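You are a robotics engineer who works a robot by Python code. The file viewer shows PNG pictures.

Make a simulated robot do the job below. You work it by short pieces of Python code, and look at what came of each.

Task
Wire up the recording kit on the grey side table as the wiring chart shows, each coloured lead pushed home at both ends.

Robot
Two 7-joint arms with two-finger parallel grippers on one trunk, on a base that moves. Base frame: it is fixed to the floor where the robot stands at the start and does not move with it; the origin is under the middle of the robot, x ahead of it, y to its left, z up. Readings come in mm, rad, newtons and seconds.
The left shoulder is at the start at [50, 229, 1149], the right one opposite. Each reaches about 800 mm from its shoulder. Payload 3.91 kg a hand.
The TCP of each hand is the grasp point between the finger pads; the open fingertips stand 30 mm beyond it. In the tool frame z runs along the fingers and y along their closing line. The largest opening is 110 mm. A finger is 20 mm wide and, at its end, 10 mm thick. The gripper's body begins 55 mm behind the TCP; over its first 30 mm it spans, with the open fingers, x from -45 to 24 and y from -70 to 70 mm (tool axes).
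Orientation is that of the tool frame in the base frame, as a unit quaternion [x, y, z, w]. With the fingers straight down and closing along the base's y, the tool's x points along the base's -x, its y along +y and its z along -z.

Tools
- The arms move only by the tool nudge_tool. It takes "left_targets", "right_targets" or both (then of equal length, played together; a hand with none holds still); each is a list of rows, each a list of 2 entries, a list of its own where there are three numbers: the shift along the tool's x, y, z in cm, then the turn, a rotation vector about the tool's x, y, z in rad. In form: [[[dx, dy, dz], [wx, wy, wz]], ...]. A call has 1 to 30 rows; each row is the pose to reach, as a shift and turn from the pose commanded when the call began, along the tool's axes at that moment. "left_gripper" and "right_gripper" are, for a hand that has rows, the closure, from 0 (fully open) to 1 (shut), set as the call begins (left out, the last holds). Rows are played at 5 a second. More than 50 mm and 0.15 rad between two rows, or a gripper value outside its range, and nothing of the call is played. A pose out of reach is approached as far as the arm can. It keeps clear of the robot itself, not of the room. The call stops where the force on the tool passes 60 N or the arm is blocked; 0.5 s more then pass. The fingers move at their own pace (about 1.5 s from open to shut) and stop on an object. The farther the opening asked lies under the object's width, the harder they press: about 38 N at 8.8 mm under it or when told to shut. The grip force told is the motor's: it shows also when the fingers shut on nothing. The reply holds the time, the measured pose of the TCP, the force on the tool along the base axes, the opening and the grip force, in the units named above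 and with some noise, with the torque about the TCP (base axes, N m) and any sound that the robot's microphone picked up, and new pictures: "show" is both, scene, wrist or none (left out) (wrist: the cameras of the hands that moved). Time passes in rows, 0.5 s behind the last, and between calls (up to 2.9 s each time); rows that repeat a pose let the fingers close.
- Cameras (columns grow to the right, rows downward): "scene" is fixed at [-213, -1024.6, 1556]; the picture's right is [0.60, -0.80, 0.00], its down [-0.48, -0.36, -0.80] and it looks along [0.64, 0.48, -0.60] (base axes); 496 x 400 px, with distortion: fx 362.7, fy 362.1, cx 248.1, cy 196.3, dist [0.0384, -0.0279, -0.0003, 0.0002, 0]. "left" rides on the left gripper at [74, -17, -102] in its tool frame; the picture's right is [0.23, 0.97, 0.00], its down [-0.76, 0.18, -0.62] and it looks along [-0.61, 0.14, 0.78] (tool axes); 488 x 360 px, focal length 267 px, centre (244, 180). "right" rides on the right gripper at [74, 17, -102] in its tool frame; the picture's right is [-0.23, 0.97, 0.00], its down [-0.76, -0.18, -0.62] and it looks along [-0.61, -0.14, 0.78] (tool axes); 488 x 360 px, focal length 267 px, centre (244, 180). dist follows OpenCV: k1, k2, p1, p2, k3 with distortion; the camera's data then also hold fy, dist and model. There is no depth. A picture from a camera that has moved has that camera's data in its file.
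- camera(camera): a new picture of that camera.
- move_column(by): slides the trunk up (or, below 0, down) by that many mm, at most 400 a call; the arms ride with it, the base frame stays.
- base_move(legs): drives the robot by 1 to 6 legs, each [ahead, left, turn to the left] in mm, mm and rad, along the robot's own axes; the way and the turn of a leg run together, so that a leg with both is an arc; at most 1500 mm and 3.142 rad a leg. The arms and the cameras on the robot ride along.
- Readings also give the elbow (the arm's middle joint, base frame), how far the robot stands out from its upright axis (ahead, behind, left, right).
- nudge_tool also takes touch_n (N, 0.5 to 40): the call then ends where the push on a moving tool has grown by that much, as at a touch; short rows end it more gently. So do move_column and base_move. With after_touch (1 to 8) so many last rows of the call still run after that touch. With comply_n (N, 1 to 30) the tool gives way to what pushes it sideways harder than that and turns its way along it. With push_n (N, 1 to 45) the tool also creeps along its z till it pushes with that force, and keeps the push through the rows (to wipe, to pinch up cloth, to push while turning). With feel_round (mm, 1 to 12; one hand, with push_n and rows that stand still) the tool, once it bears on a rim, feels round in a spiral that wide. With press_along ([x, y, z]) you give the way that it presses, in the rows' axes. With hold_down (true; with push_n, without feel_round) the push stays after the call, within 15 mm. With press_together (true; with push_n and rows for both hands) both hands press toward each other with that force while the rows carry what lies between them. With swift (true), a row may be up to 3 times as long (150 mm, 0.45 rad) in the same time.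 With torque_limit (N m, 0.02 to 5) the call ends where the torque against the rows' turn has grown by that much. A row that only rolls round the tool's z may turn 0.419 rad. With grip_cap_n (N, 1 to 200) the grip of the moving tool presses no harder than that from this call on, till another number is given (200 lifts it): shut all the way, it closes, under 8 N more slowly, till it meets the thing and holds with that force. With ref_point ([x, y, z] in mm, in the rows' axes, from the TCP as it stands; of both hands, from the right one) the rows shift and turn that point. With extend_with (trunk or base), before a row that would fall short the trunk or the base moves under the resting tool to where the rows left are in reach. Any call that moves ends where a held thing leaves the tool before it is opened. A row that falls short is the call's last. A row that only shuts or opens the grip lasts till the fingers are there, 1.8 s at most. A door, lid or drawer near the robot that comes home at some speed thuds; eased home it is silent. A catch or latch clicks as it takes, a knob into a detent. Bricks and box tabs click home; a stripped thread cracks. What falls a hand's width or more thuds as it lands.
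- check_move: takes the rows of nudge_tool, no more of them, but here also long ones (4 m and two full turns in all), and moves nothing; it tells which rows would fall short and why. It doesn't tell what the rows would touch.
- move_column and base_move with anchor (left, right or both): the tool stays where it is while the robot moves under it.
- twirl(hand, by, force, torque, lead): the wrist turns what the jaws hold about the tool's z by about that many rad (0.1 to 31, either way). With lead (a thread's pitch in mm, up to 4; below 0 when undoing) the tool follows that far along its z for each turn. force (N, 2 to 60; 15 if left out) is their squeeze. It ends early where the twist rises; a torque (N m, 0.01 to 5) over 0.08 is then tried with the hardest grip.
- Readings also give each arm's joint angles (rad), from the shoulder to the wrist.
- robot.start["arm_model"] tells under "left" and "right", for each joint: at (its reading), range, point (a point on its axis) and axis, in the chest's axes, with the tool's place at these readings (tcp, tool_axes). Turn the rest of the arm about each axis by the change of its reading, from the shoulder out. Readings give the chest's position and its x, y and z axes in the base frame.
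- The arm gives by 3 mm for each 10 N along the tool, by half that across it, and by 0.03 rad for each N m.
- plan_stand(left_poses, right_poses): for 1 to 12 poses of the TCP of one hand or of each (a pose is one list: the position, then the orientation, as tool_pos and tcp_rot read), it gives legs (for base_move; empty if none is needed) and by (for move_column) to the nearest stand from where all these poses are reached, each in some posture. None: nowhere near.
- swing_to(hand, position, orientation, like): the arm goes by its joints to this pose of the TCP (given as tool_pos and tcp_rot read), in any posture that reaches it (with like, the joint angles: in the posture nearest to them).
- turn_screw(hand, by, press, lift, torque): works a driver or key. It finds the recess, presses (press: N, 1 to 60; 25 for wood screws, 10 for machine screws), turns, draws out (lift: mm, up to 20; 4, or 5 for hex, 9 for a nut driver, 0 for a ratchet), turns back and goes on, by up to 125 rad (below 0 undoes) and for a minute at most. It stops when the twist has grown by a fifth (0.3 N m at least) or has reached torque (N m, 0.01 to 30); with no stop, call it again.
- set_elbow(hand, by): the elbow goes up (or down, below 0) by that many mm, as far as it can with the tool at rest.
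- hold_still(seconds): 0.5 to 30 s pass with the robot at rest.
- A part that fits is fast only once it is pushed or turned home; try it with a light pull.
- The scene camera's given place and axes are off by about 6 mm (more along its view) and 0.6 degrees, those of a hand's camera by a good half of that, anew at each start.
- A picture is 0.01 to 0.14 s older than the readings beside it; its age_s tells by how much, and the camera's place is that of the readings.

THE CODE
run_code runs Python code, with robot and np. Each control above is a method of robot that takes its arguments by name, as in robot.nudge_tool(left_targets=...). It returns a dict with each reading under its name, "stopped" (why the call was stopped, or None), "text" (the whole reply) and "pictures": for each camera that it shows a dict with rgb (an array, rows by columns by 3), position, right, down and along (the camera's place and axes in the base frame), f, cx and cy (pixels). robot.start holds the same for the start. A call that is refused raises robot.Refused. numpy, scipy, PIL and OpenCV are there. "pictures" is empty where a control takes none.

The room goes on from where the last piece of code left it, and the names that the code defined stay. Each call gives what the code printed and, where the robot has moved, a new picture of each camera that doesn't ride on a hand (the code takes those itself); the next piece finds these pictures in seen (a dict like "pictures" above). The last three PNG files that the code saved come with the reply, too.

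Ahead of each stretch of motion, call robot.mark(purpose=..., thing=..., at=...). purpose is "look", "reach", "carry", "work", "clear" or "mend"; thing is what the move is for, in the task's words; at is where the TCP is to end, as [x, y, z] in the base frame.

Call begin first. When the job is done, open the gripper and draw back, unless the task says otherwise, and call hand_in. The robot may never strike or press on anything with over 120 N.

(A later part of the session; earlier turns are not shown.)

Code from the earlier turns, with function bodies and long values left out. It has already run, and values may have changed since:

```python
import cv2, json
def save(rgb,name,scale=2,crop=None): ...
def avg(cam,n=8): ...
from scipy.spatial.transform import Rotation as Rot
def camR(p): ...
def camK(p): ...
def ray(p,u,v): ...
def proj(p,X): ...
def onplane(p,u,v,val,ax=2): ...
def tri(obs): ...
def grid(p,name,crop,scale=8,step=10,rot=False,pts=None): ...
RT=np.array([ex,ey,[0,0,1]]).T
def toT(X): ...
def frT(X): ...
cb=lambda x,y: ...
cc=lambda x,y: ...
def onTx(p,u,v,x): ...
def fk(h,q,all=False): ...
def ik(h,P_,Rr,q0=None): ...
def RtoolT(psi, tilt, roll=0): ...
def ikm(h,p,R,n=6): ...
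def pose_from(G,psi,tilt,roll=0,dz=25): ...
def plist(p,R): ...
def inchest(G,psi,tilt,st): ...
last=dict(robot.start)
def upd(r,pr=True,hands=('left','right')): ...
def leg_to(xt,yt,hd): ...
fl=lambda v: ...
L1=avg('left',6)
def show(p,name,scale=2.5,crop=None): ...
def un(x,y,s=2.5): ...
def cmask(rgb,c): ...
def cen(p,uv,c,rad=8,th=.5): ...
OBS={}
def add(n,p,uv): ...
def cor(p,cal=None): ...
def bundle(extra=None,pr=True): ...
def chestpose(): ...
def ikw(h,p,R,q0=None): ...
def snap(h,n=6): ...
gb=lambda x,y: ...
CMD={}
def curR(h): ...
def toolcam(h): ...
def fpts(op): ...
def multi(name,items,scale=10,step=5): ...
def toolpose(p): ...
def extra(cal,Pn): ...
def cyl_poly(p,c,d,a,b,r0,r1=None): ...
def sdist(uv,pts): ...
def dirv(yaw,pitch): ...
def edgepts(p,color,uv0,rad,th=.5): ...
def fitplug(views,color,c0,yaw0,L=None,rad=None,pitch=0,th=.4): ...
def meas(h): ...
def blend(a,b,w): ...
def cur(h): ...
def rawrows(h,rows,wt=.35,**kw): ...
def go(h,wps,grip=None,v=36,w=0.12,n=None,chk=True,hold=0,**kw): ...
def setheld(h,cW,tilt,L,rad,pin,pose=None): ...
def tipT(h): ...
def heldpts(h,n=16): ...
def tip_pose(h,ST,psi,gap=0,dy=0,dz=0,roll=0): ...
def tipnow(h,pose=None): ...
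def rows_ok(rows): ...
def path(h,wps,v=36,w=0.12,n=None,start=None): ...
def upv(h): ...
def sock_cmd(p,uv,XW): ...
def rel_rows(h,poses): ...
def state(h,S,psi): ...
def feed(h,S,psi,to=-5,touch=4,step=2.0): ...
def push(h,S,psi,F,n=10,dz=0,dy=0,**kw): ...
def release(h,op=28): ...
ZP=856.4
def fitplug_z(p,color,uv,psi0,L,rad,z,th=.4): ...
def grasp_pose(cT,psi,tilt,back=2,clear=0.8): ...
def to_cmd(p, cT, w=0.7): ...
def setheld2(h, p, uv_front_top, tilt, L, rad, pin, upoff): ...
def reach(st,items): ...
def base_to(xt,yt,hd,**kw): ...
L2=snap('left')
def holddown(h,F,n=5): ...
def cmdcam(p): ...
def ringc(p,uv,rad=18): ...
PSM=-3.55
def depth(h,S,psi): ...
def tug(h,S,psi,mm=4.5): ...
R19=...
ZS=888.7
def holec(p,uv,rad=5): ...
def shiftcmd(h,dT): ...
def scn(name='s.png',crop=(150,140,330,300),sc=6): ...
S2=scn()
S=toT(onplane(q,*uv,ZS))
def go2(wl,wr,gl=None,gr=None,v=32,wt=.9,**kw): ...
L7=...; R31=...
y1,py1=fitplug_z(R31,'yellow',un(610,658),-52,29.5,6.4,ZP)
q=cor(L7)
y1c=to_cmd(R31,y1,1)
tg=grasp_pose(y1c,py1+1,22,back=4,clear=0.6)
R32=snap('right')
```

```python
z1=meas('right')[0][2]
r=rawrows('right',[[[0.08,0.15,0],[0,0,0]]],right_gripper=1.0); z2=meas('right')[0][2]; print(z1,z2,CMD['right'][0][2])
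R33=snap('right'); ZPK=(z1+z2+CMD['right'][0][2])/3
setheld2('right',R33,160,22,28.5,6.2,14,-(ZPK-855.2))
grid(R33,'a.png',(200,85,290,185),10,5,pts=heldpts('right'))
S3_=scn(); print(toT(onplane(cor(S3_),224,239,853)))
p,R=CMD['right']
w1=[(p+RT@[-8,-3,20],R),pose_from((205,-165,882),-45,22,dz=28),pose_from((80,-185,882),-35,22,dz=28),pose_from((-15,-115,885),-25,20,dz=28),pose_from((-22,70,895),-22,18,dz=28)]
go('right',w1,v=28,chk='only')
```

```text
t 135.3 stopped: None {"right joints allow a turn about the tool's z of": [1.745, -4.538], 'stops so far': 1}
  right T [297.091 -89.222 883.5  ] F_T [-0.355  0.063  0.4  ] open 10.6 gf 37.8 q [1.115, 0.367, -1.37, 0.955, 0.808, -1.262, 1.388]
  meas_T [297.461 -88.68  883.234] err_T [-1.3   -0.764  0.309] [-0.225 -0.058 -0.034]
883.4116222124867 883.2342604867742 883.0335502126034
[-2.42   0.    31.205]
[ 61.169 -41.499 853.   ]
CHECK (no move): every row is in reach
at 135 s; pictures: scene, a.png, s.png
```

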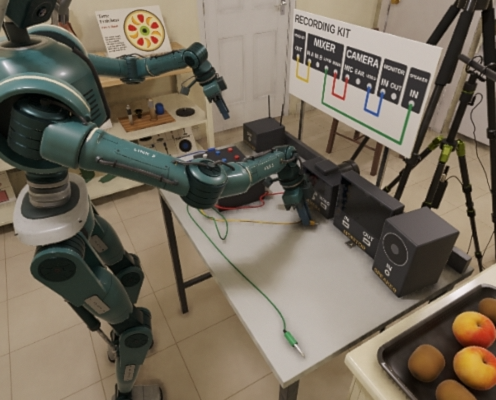

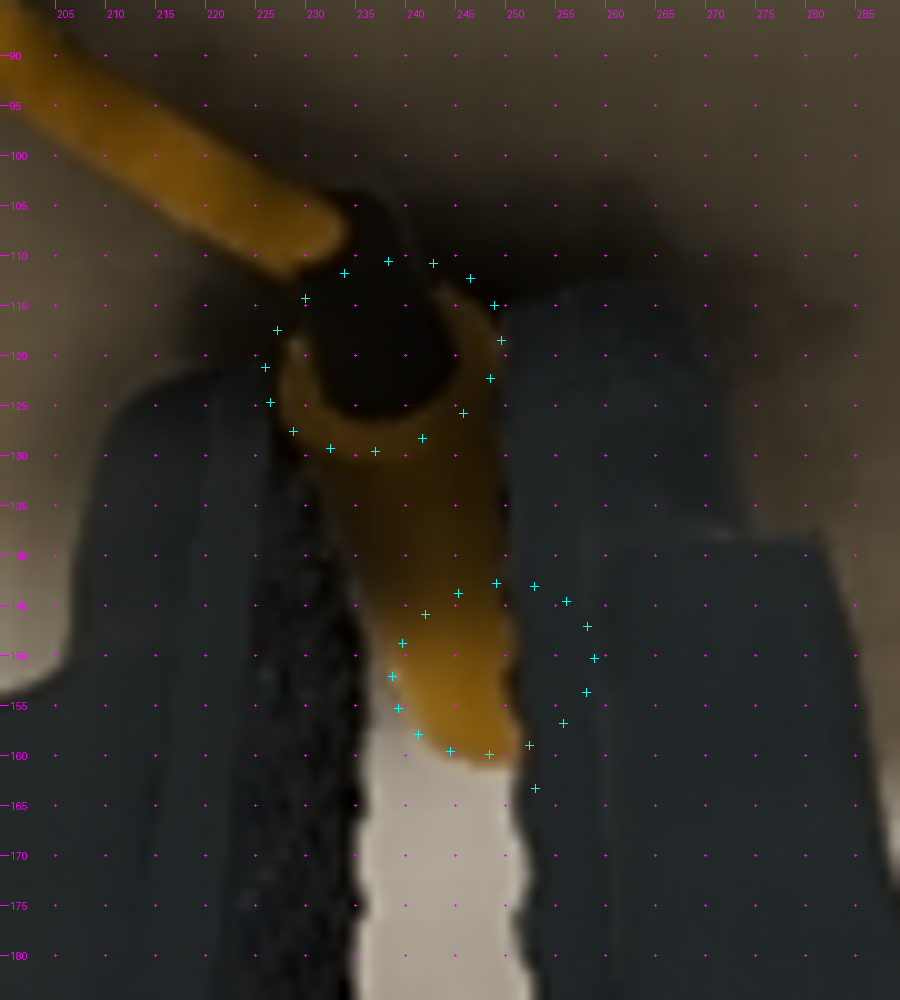

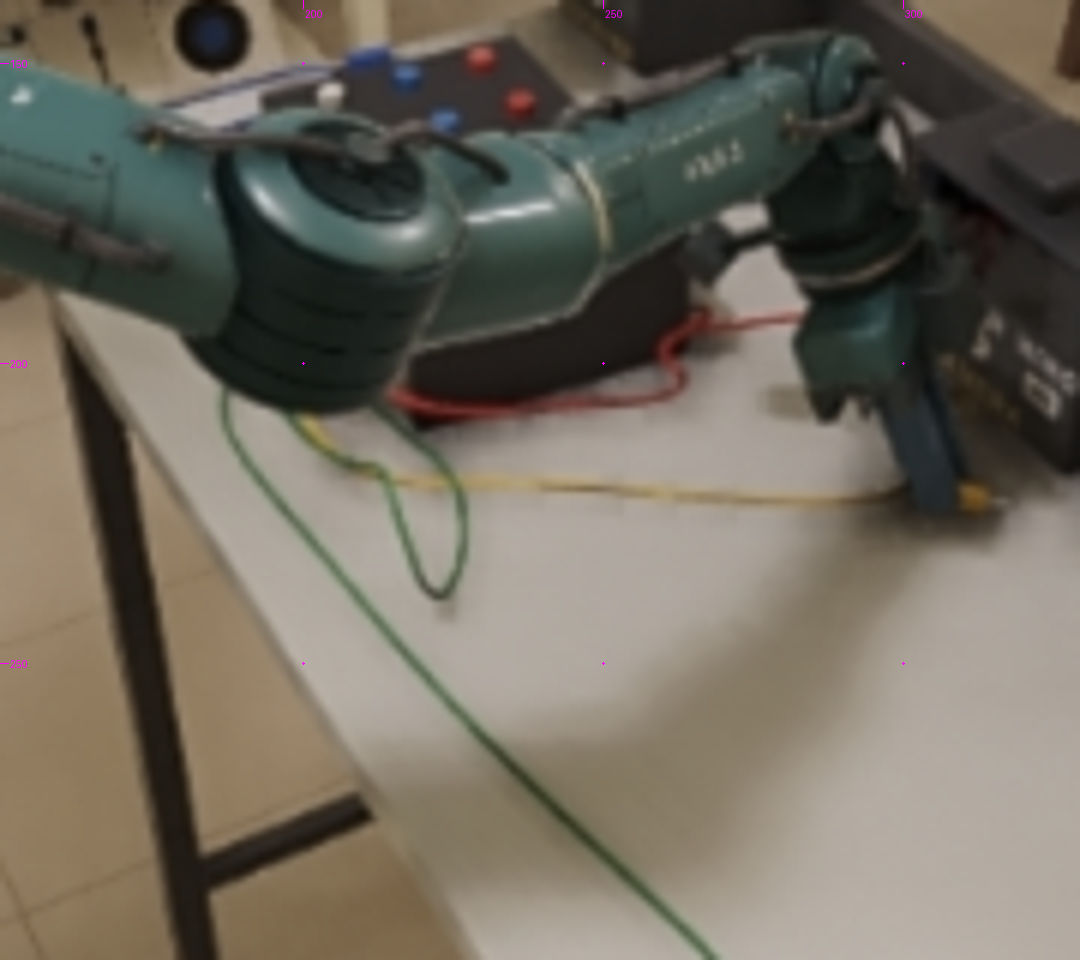

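```python
setheld2('right',R33,161.2,22,28.5,6.2,14,-(ZPK-855.2))
SR=np.array([378.5,383.3,ZS])
robot.mark(purpose='carry',thing='yellow lead plug to receiver OUT',at=fl(tip_pose('right',SR,0.4,2)[0]))
w1=[(p+RT@[-8,-3,20],R),pose_from((215,-175,882),-45,22,dz=28),pose_from((90,-205,882),-35,22,dz=28),pose_from((-5,-140,888),-25,20,dz=28),pose_from((-12,75,900),-22,18,dz=28)]
r=go('right',w1,v=26,wt=.9)
R34=snap('right'); show(R34,'r.png',2); S4=scn()
```

```text
[-3.664  0.    31.708]
t 140.7 stopped: None {"right joints allow a turn about the tool's z of": [2.094, -5.76], 'stops so far': 1}
  right T [-23.778  76.208 927.1  ] F_T [-0.469 -0.424  0.2  ] open 10.6 gf 38.1 q [0.78, 0.628, -1.489, 2.37, 0.532, -1.813, 1.819]
  meas_T [-23.474  76.486 927.043] err_T [-3.452 -1.755  0.414] [0.378 0.031 0.2  ]
at 141 s; pictures: scene, r.png, s.png
```

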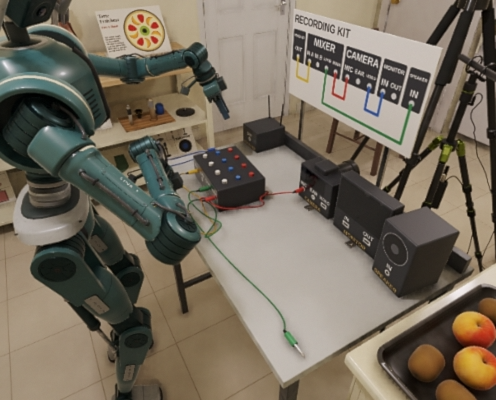

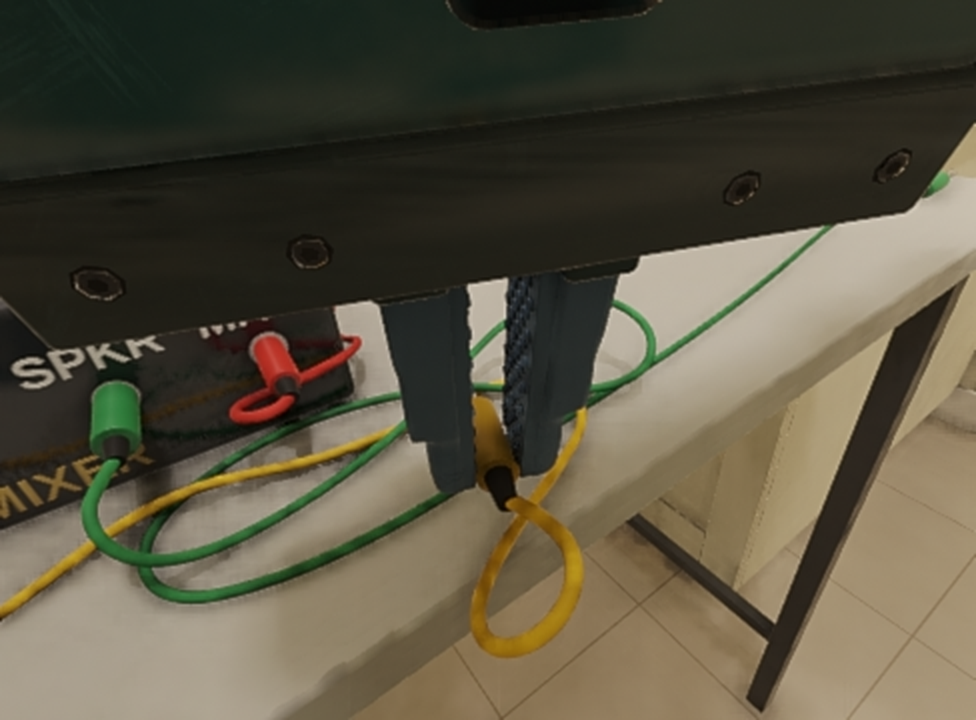

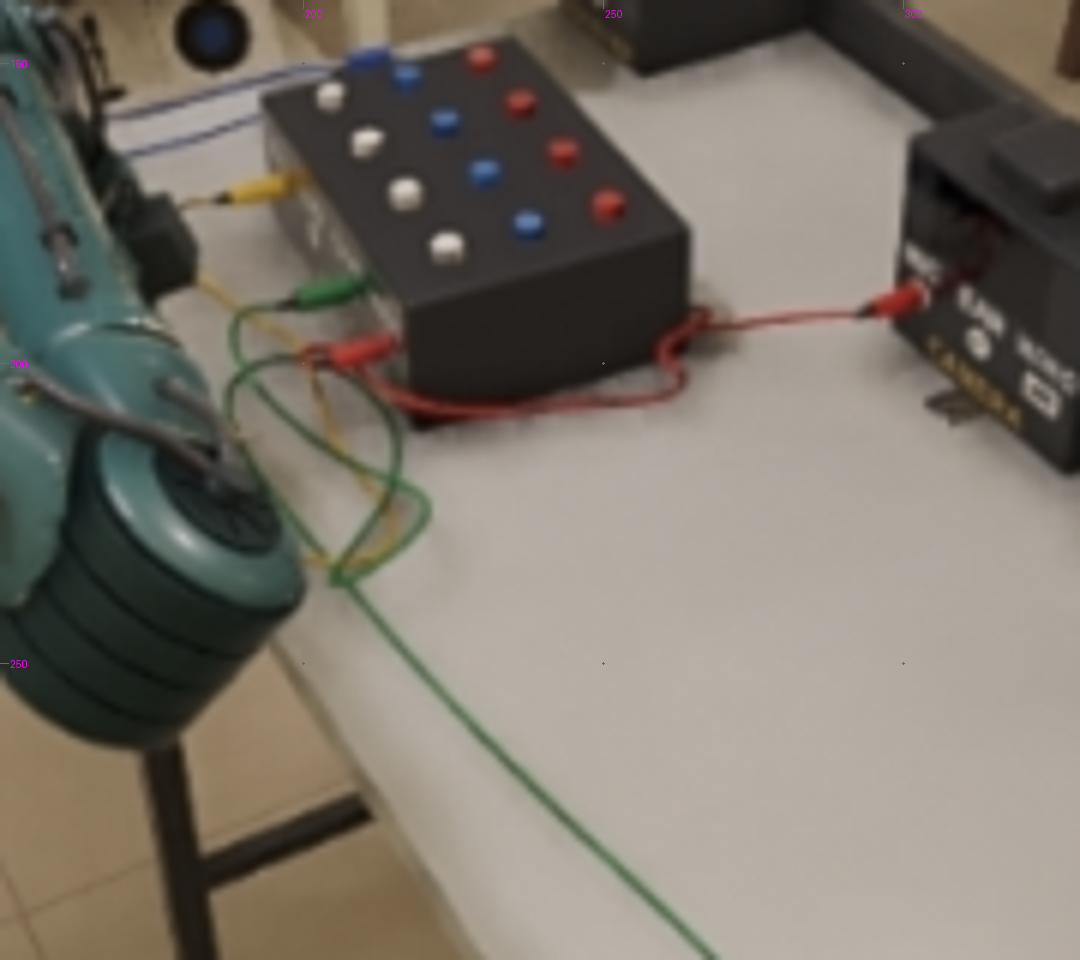

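```python
r=base_to(-286,292,12.5)
R35=snap('right'); show(R35,'r.png',2); S5=scn()
```

```text
[3.914573449925098, 66.83675798500046, 0.36918674408872765]
t 142.6 stopped: None {'stops so far': 1}
  left T [ 178.383  589.824 1059.8  ] F_T [-0.246 -0.435  0.   ] open 35.6 gf 0.0 q [1.021, 0.759, -0.939, 1.871, 0.995, -1.566, 0.628]
  right T [ 14.111 245.879 927.3  ] F_T [ 0.143  0.172 -0.5  ] open 10.6 gf 37.8 q [0.78, 0.63, -1.489, 2.37, 0.532, -1.812, 1.817]
base [-287.474  291.802    0.   ] 12.260117233814555 1257.6
at 143 s; pictures: scene, r.png, s.png
```

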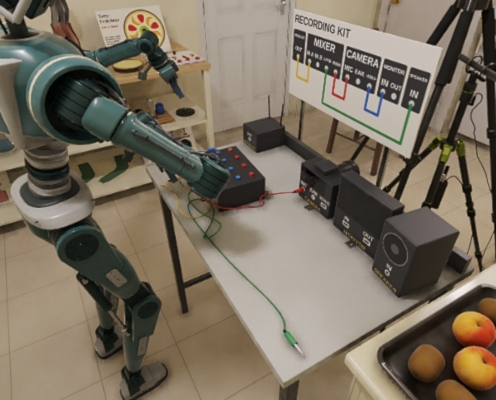

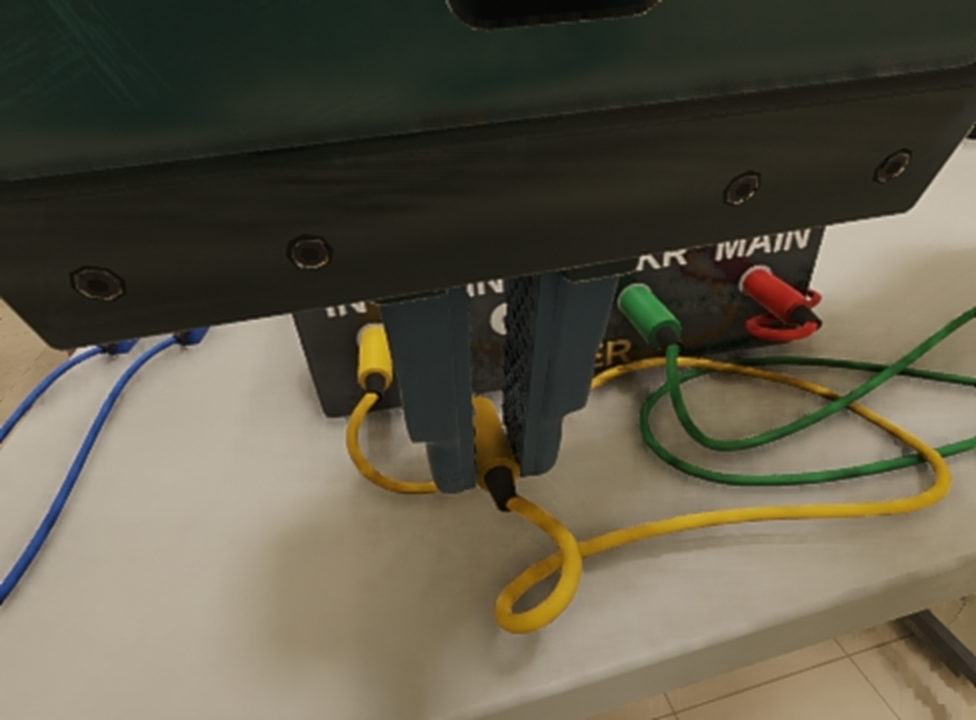

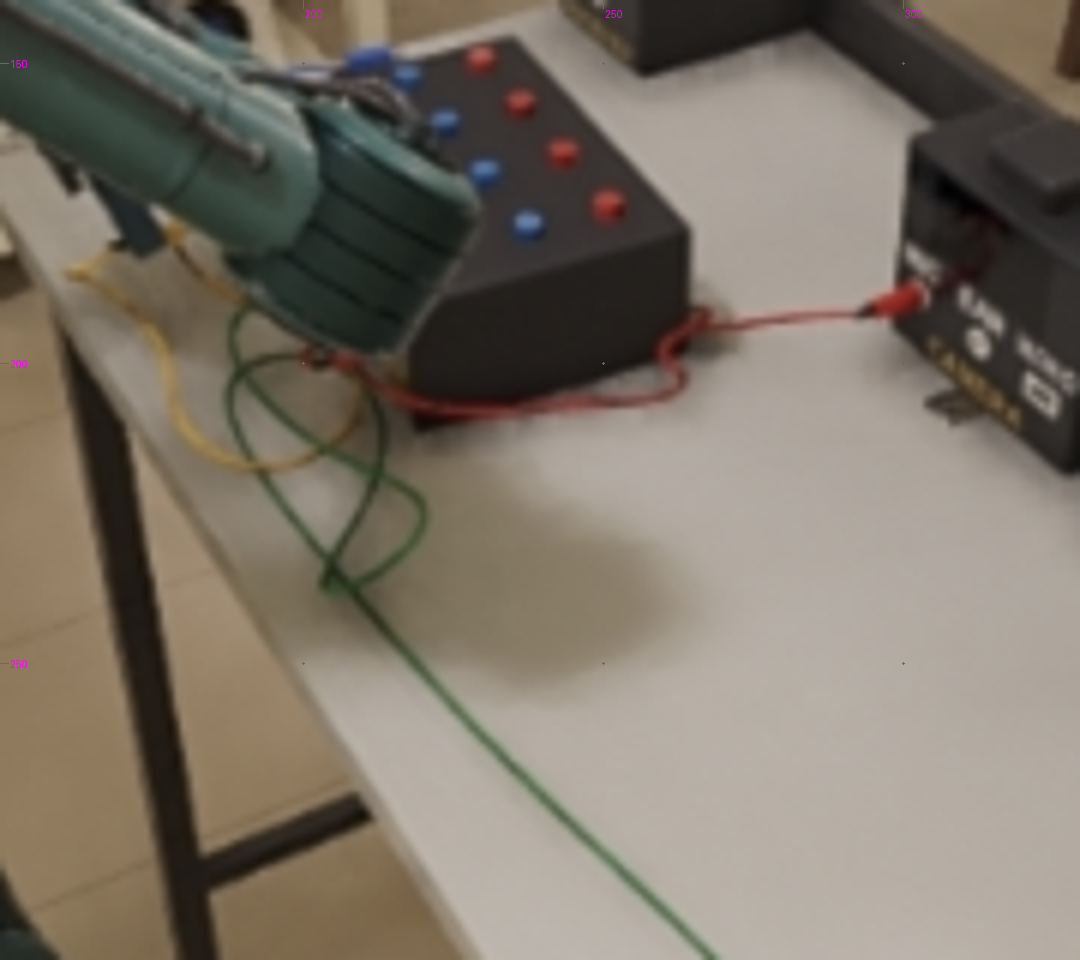

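```python
r=go('right',[pose_from((22,335,900),0,20,dz=28),pose_from((100,358,899),0,22,dz=28),pose_from((220,355,898),0,22,dz=28)],v=24,wt=.9)
R36=snap('right'); show(R36,'r.png',2); S6=scn(); print(toT(last['right_elbow']))
```

```text
t 146.0 stopped: None {"right joints allow a turn about the tool's z of": [2.269, -4.887], 'stops so far': 1}
  right T [209.243 354.2   923.1  ] F_T [-0.297 -0.567 -0.9  ] open 10.6 gf 38.2 q [1.002, 0.302, -1.353, 1.583, 0.653, -1.548, 1.424]
  meas_T [208.988 355.05  922.911] err_T [-0.523  0.05  -1.05 ] [-0.025  0.193 -0.086]
[  79.498   61.523 1100.7  ]
at 146 s; pictures: scene, r.png, s.png
```

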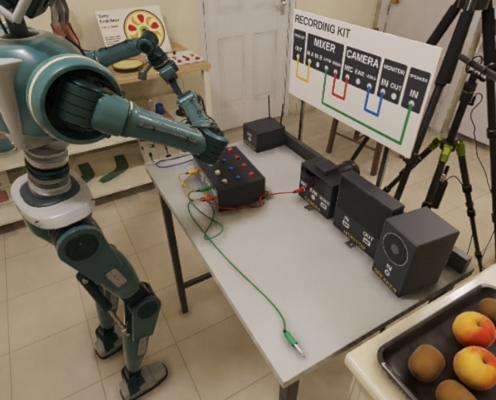

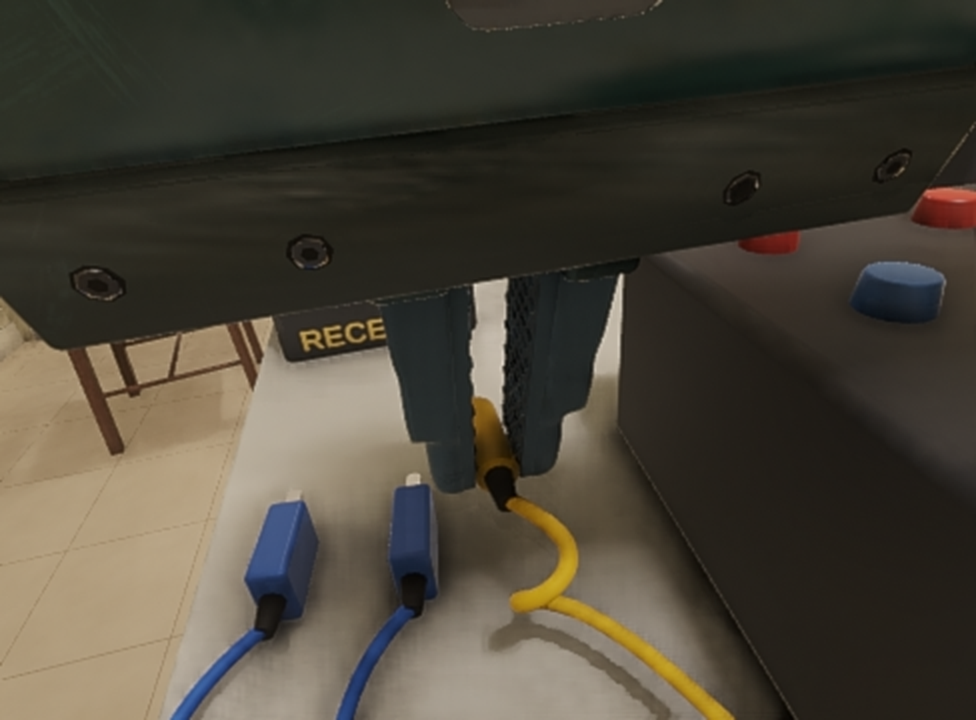

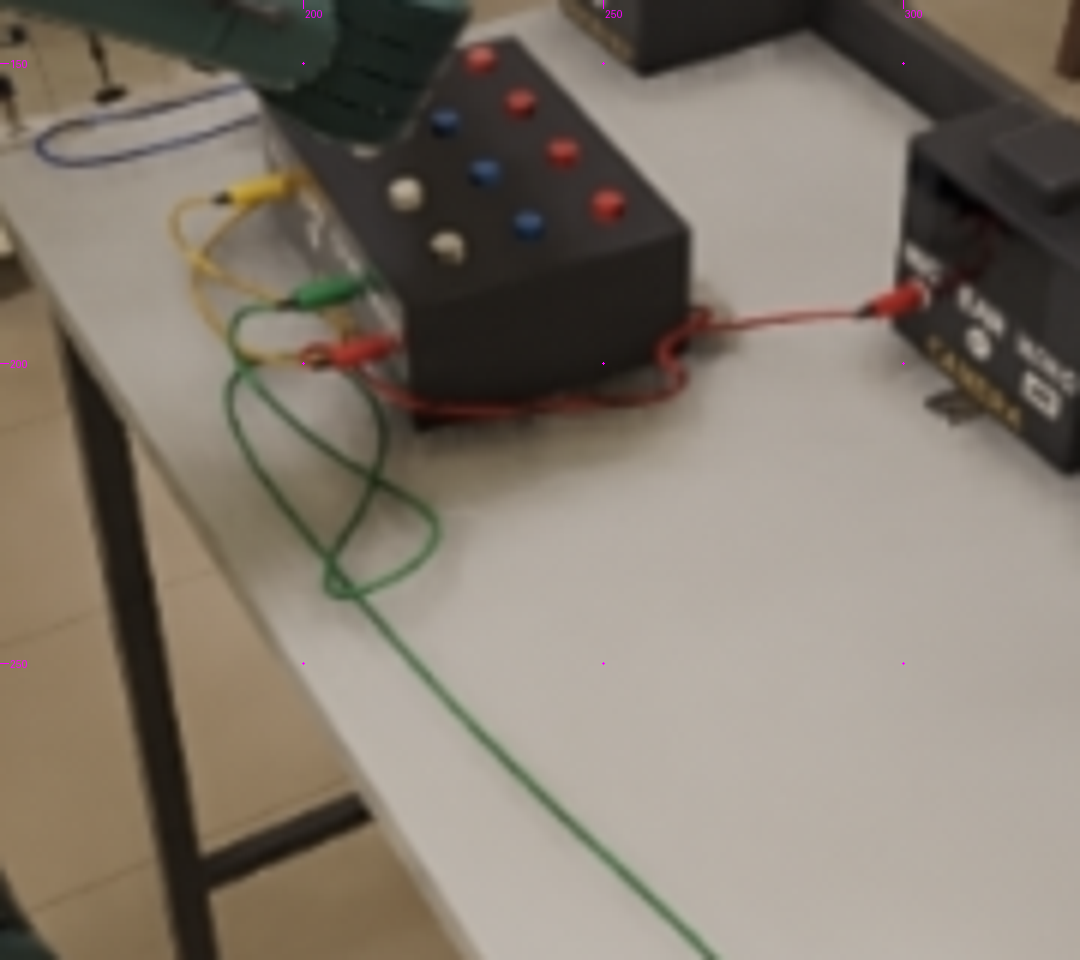

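```python
R36=snap('right',12)
show(R36,'a.png',11,(255,30,375,130))
show(R19,'b.png',16,(352,132,410,180))
show(L1,'c.png',16,(195,100,245,150))
```

```text
at 146 s; pictures: a.png, b.png, c.png
```

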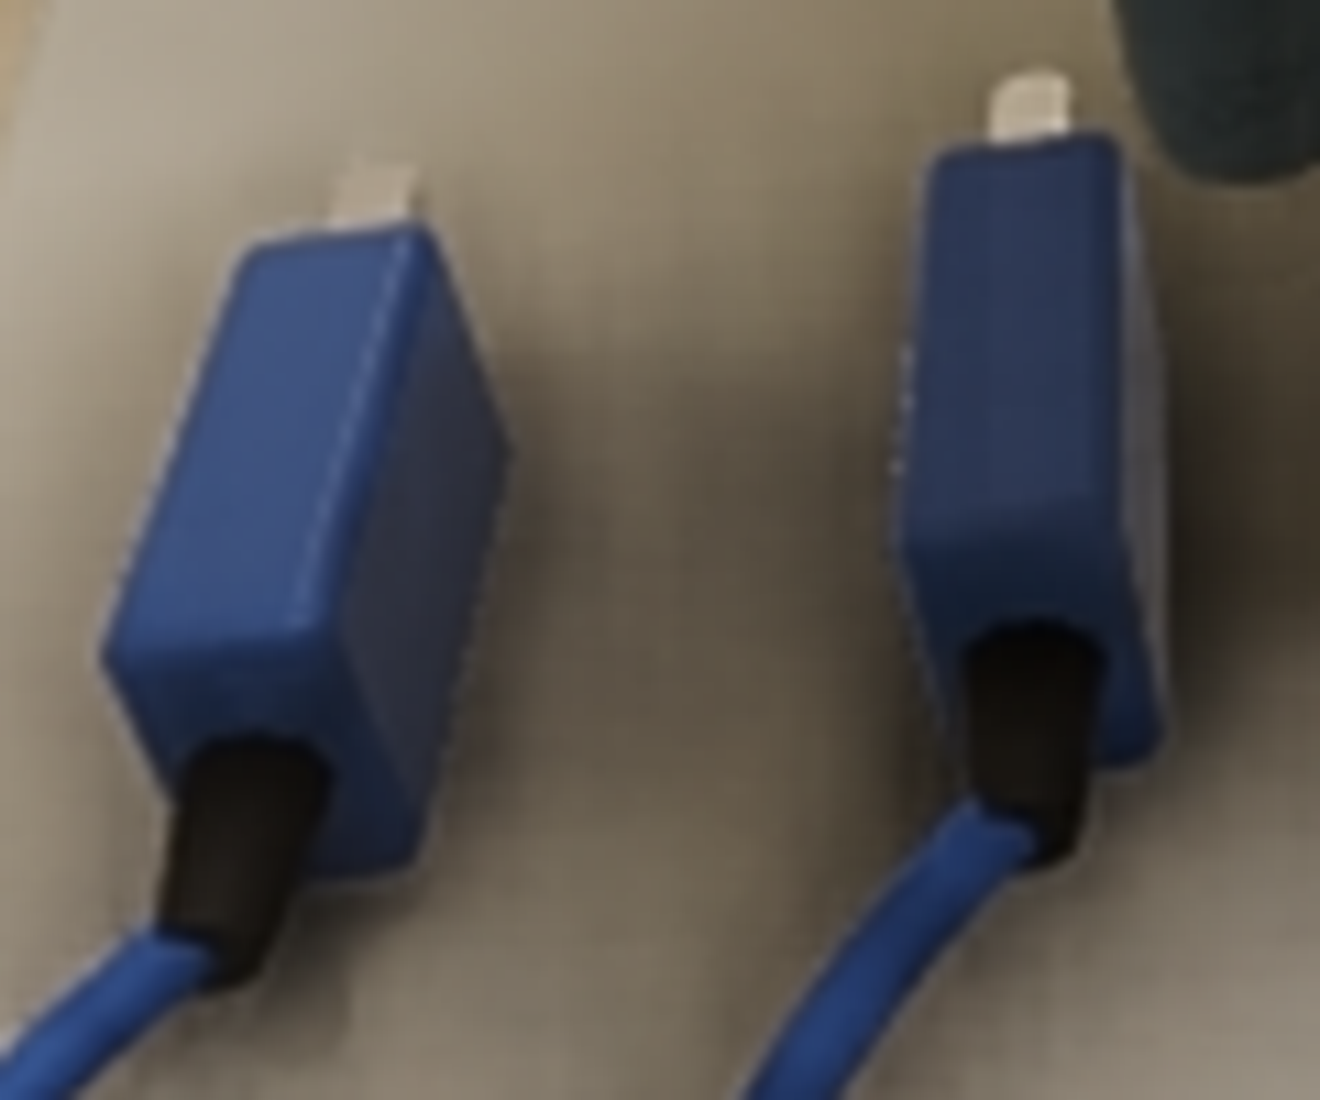

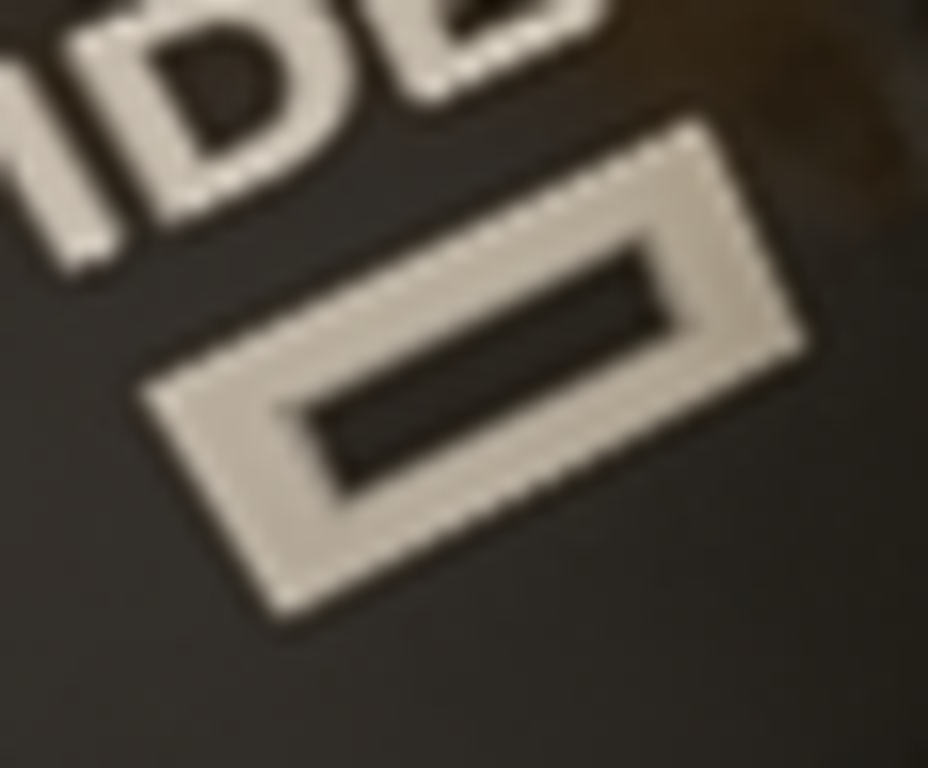

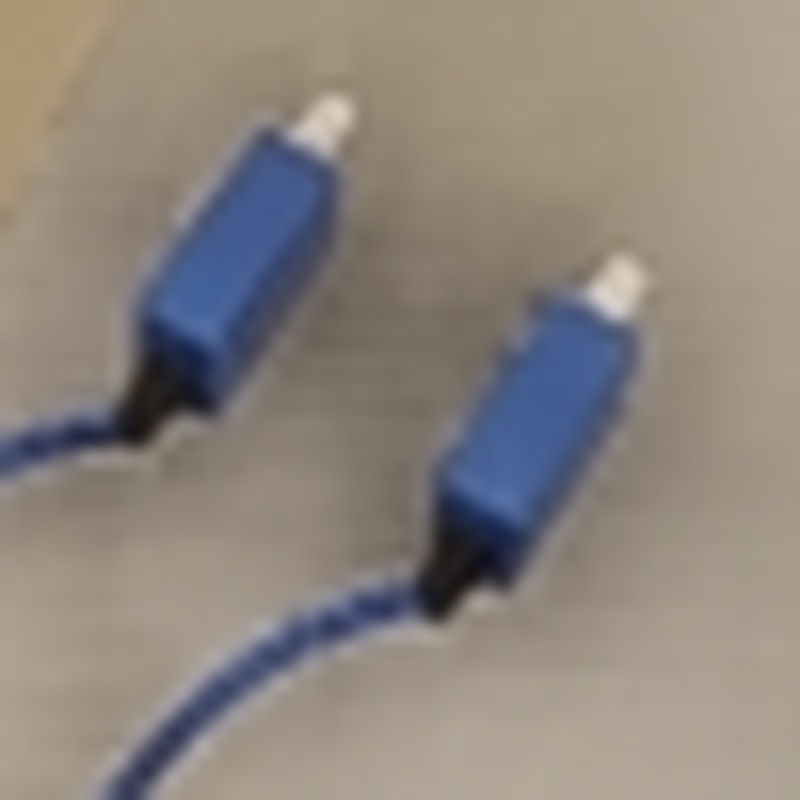

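```python
PSR=0.4
r=go('right',[pose_from((280,340,897),0,22,dz=28),pose_from((318,350,891),0,22,dz=28),tip_pose('right',SR,PSR,14,6.5,0)],v=20,wt=.9)
R37=snap('right'); show(R37,'r.png'); print(tipnow('right'))
```

```text
t 148.6 stopped: None {"right joints allow a turn about the tool's z of": [2.443, -4.189], 'stops so far': 1}
  right T [321.417 390.469 916.4  ] F_T [-0.171 -1.603 -1.3  ] open 10.6 gf 37.6 q [1.124, 0.061, -1.312, 0.939, 0.733, -1.299, 1.114]
  meas_T [321.444 389.885 915.78 ] err_T [ 0.513  0.487 -0.946] [-0.095 -0.24  -0.136]
[365.085 390.039 887.936]
at 149 s; pictures: scene, r.png
```

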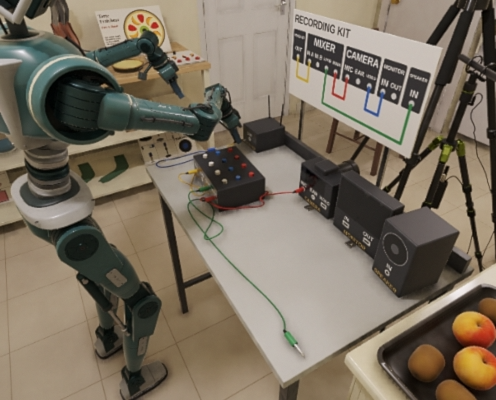

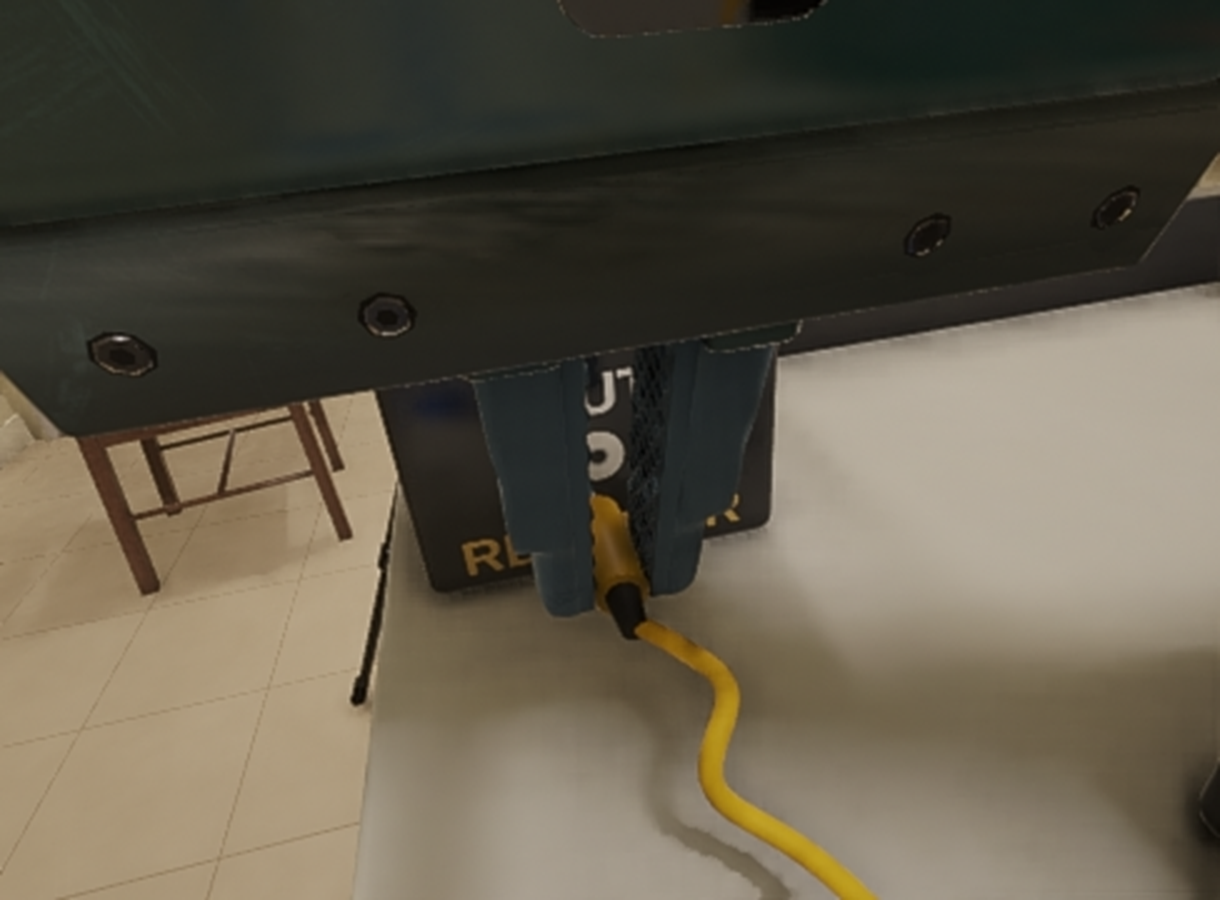

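```python
S7=scn(crop=(150,140,290,250),sc=8)
q=cmdcam(R37); uv=holec(R37,un(598,456),4.5); S=toT(onplane(q,*uv,ZS)); print(uv,S)
A=toT(onplane(q,*un(445,591),850.5));B=toT(onplane(q,*un(760,527),850.5)); print(A,B,np.degrees(np.arctan2((B-A)[0],-(B-A)[1])))
multi('a.png',[(R33,(215,95,275,195),heldpts('right')),(R37,(215,95,275,195),np.r_[heldpts('right'),[uv]])],10,5)
```

```text
(np.float64(249.71176951179194), np.float64(176.866199780857)) [378.802 384.771 888.7  ]
[381.652 433.837 850.5  ] [381.523 333.712 850.5  ] -0.07401185032600076
at 149 s; pictures: s.png, a.png
```

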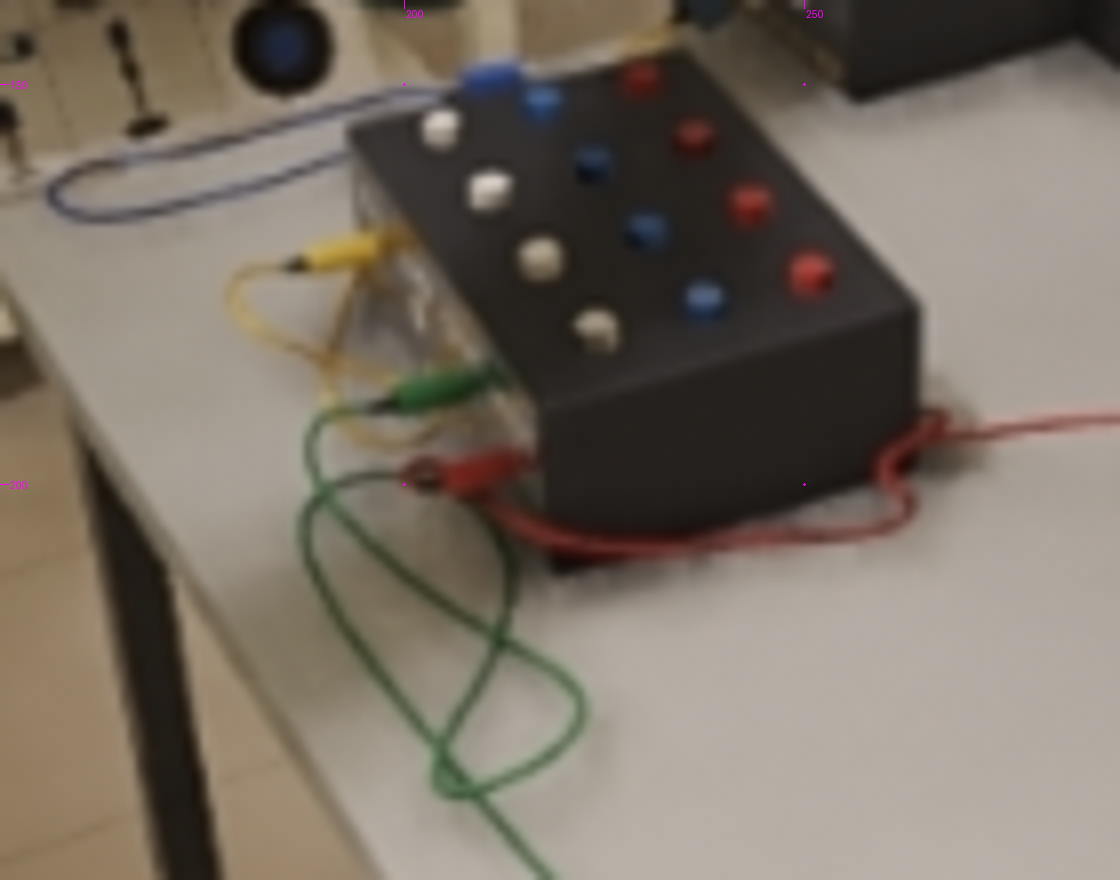

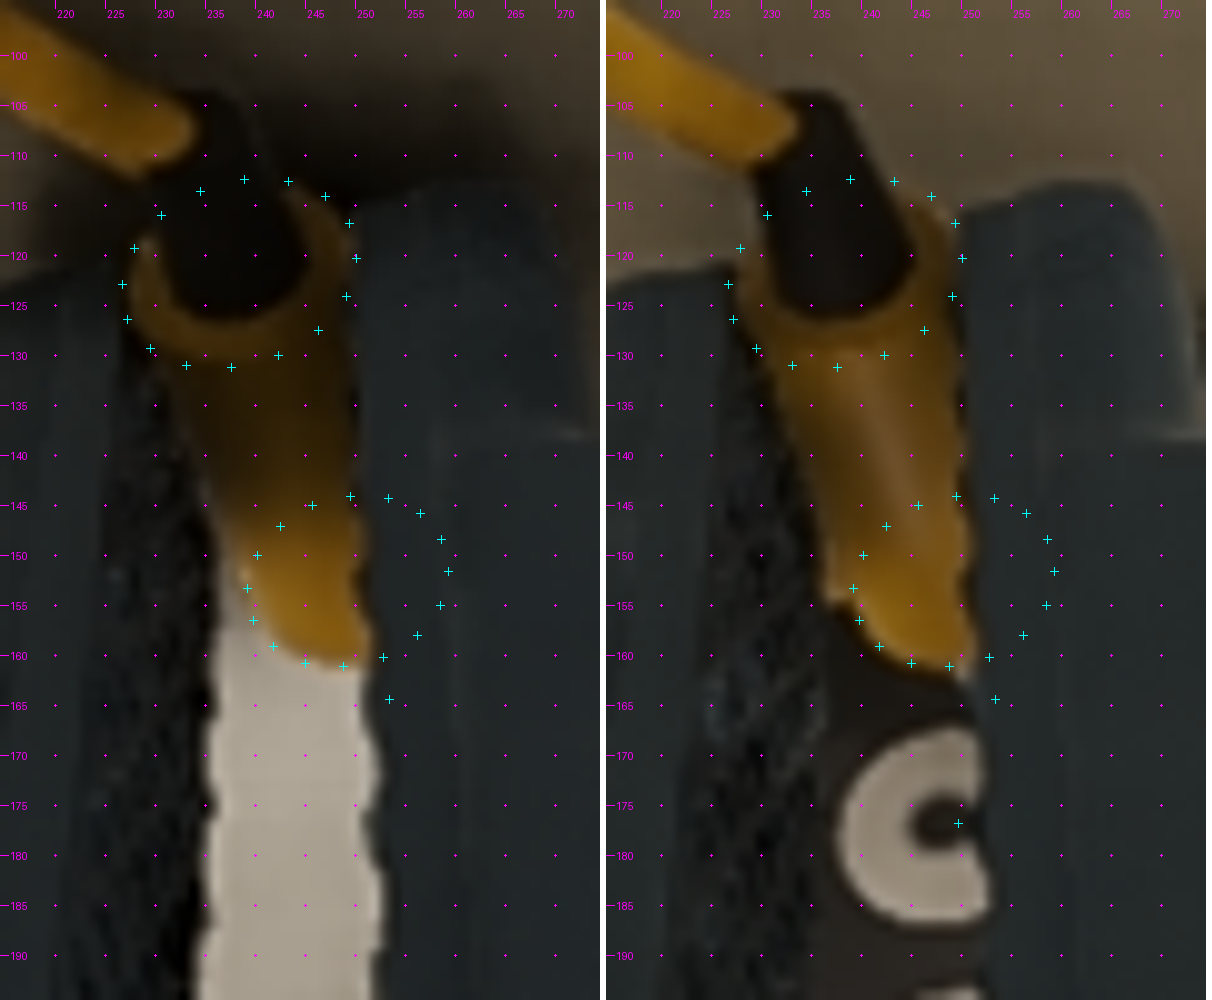

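```python
PSR=0.2; q0=cmdcam(R37); S=toT(onplane(q0,248.0,176.8,ZS)); print(S)
def rect(q,S,psi,yr,zr,off=1.0,res=0.2):
    ys=np.arange(yr[1],yr[0],-res); zs=np.arange(zr[1],zr[0],-res); Yg,Zg=np.meshgrid(ys,zs)
    X=S+np.stack([np.full(Yg.shape,off),Yg,Zg],-1).reshape(-1,3)@Rot.from_euler('z',psi,degrees=True).as_matrix().T
    uv=proj(q,frT(X)).reshape(Yg.shape+(2,)).astype(np.float32)
    return cv2.remap(q['rgb'].mean(2).astype(np.float32),uv[...,0],uv[...,1],cv2.INTER_CUBIC)
def track(qa,qb,S,psi,yr,zr):
    A=rect(qa,S,psi,yr,zr); B=rect(qb,S,psi,(yr[0]-3,yr[1]+3),(zr[0]-3,zr[1]+3)); m=cv2.matchTemplate(B,A,cv2.TM_CCOEFF_NORMED); i,j=np.unravel_index(m.argmax(),m.shape)
    d=np.array([3-j*.2,3-i*.2]); print('face seems shifted by (y,z)',d,'score',m.max()); return d
robot.mark(purpose='work',thing='push yellow plug home in receiver OUT',at=fl(tip_pose('right',S,PSR,-14)[0]))
r=feed('right',S,PSR,2.5)
R38=snap('right'); q1=cmdcam(R38); d=track(q0,q1,S,PSR,(31,47),(-34,-14))
grid(R38,'a.png',(160,100,330,215),7,10,pts=np.r_[heldpts('right'),[proj(q1,frT(S))]])
```

```text
[378.288 383.654 888.7  ]
t 149.9 stopped: None {"right joints allow a turn about the tool's z of": [2.443, -4.189], 'stops so far': 1}
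  right T [331.871 383.804 915.9  ] F_T [-0.458 -0.201 -0.1  ] open 10.6 gf 37.8 q [1.133, 0.061, -1.302, 0.901, 0.745, -1.279, 1.077]
  meas_T [332.349 383.433 916.349] err_T [ 0.086 -0.06  -0.377] [ 0.012 -0.166  0.099]
  tip rel socket [-2.333  0.021 -0.251] F [-0.459 -0.199 -0.1  ] M [0.01  0.026 0.   ]
face seems shifted by (y,z) [ 0.  -0.4] score 0.97426826
at 150 s; pictures: scene, a.png
```

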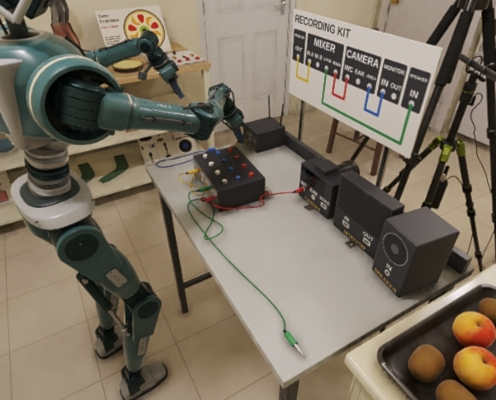

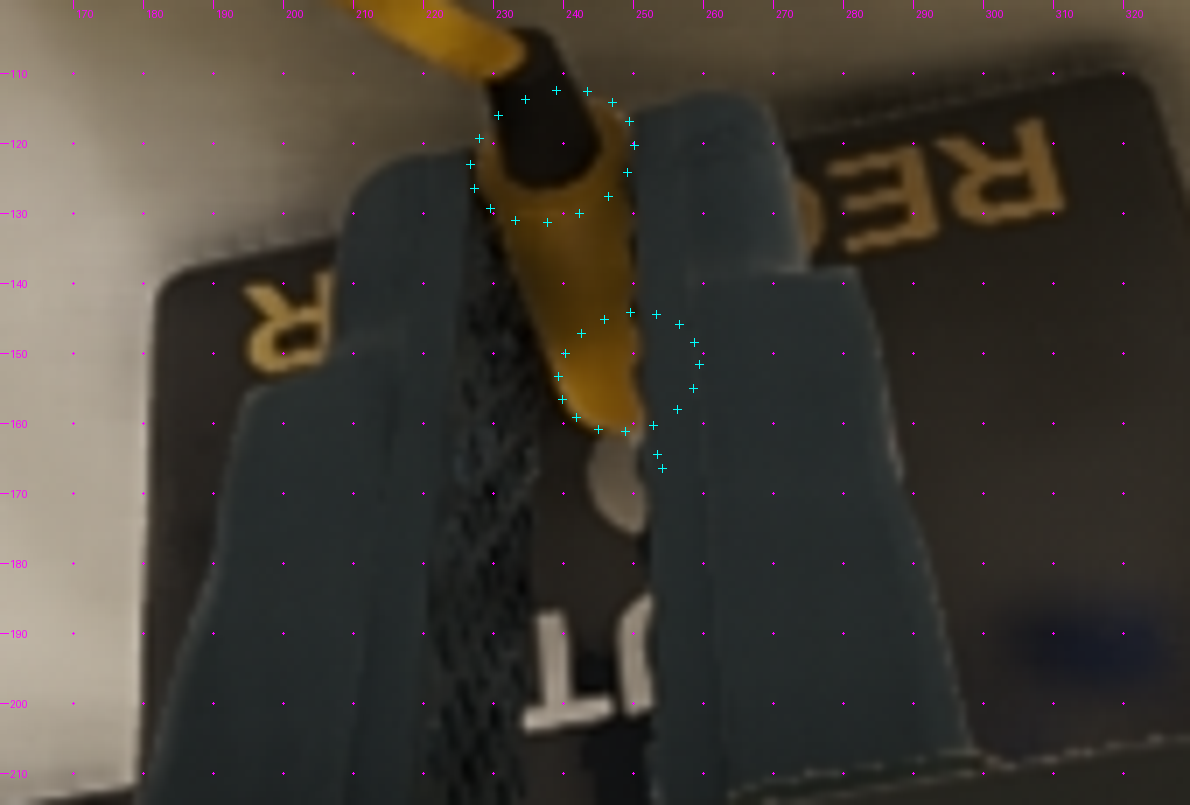

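```python
shiftcmd('right',[0,0.2,-0.2])
r=feed('right',S,PSR,-6,touch=5,step=1.6)
if depth('right',S,PSR)>3:
    r=push('right',S,PSR,17,9,dz=0.5)
R39=snap('right'); grid(R39,'a.png',(160,90,330,215),7,10,pts=heldpts('right'))
```

```text
t 151.4 stopped: None {"right joints allow a turn about the tool's z of": [2.443, -4.189], 'stops so far': 1}
  right T [338.925 383.402 917.2  ] F_T [-4.066  1.057 -0.8  ] open 10.6 gf 37.6 q [1.141, 0.042, -1.292, 0.846, 0.757, -1.264, 1.04]
  meas_T [339.087 383.899 916.974] err_T [-1.676  0.376  0.248] [0.067 0.179 0.25 ]
  tip rel socket [4.237 0.605 0.112] F [-4.062  1.071 -0.8  ] M [0.053 0.154 0.07 ]
t 153.5 stopped: None {'left_mean force': [-0.13, 0.2, 0.14], 'right_mean force': [-8.88, 4.26, -0.29], "right joints allow a turn about the tool's z of": [2.269, -4.014], 'heard': 'snap', 'stops so far': 1}
  right T [349.501 384.433 918.3  ] F_T [-12.981   0.972   0.   ] open 10.6 gf 37.8 q [1.161, 0.0, -1.276, 0.735, 0.778, -1.234, 0.979]
  meas_T [350.015 384.031 918.013] err_T [9.252 0.508 0.786] [0.045 0.731 0.302]
  tip rel socket [14.892  0.728  0.733] F [-12.978   1.017   0.   ] M [-0.015  0.31   0.05 ]
at 154 s; pictures: scene, a.png
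```

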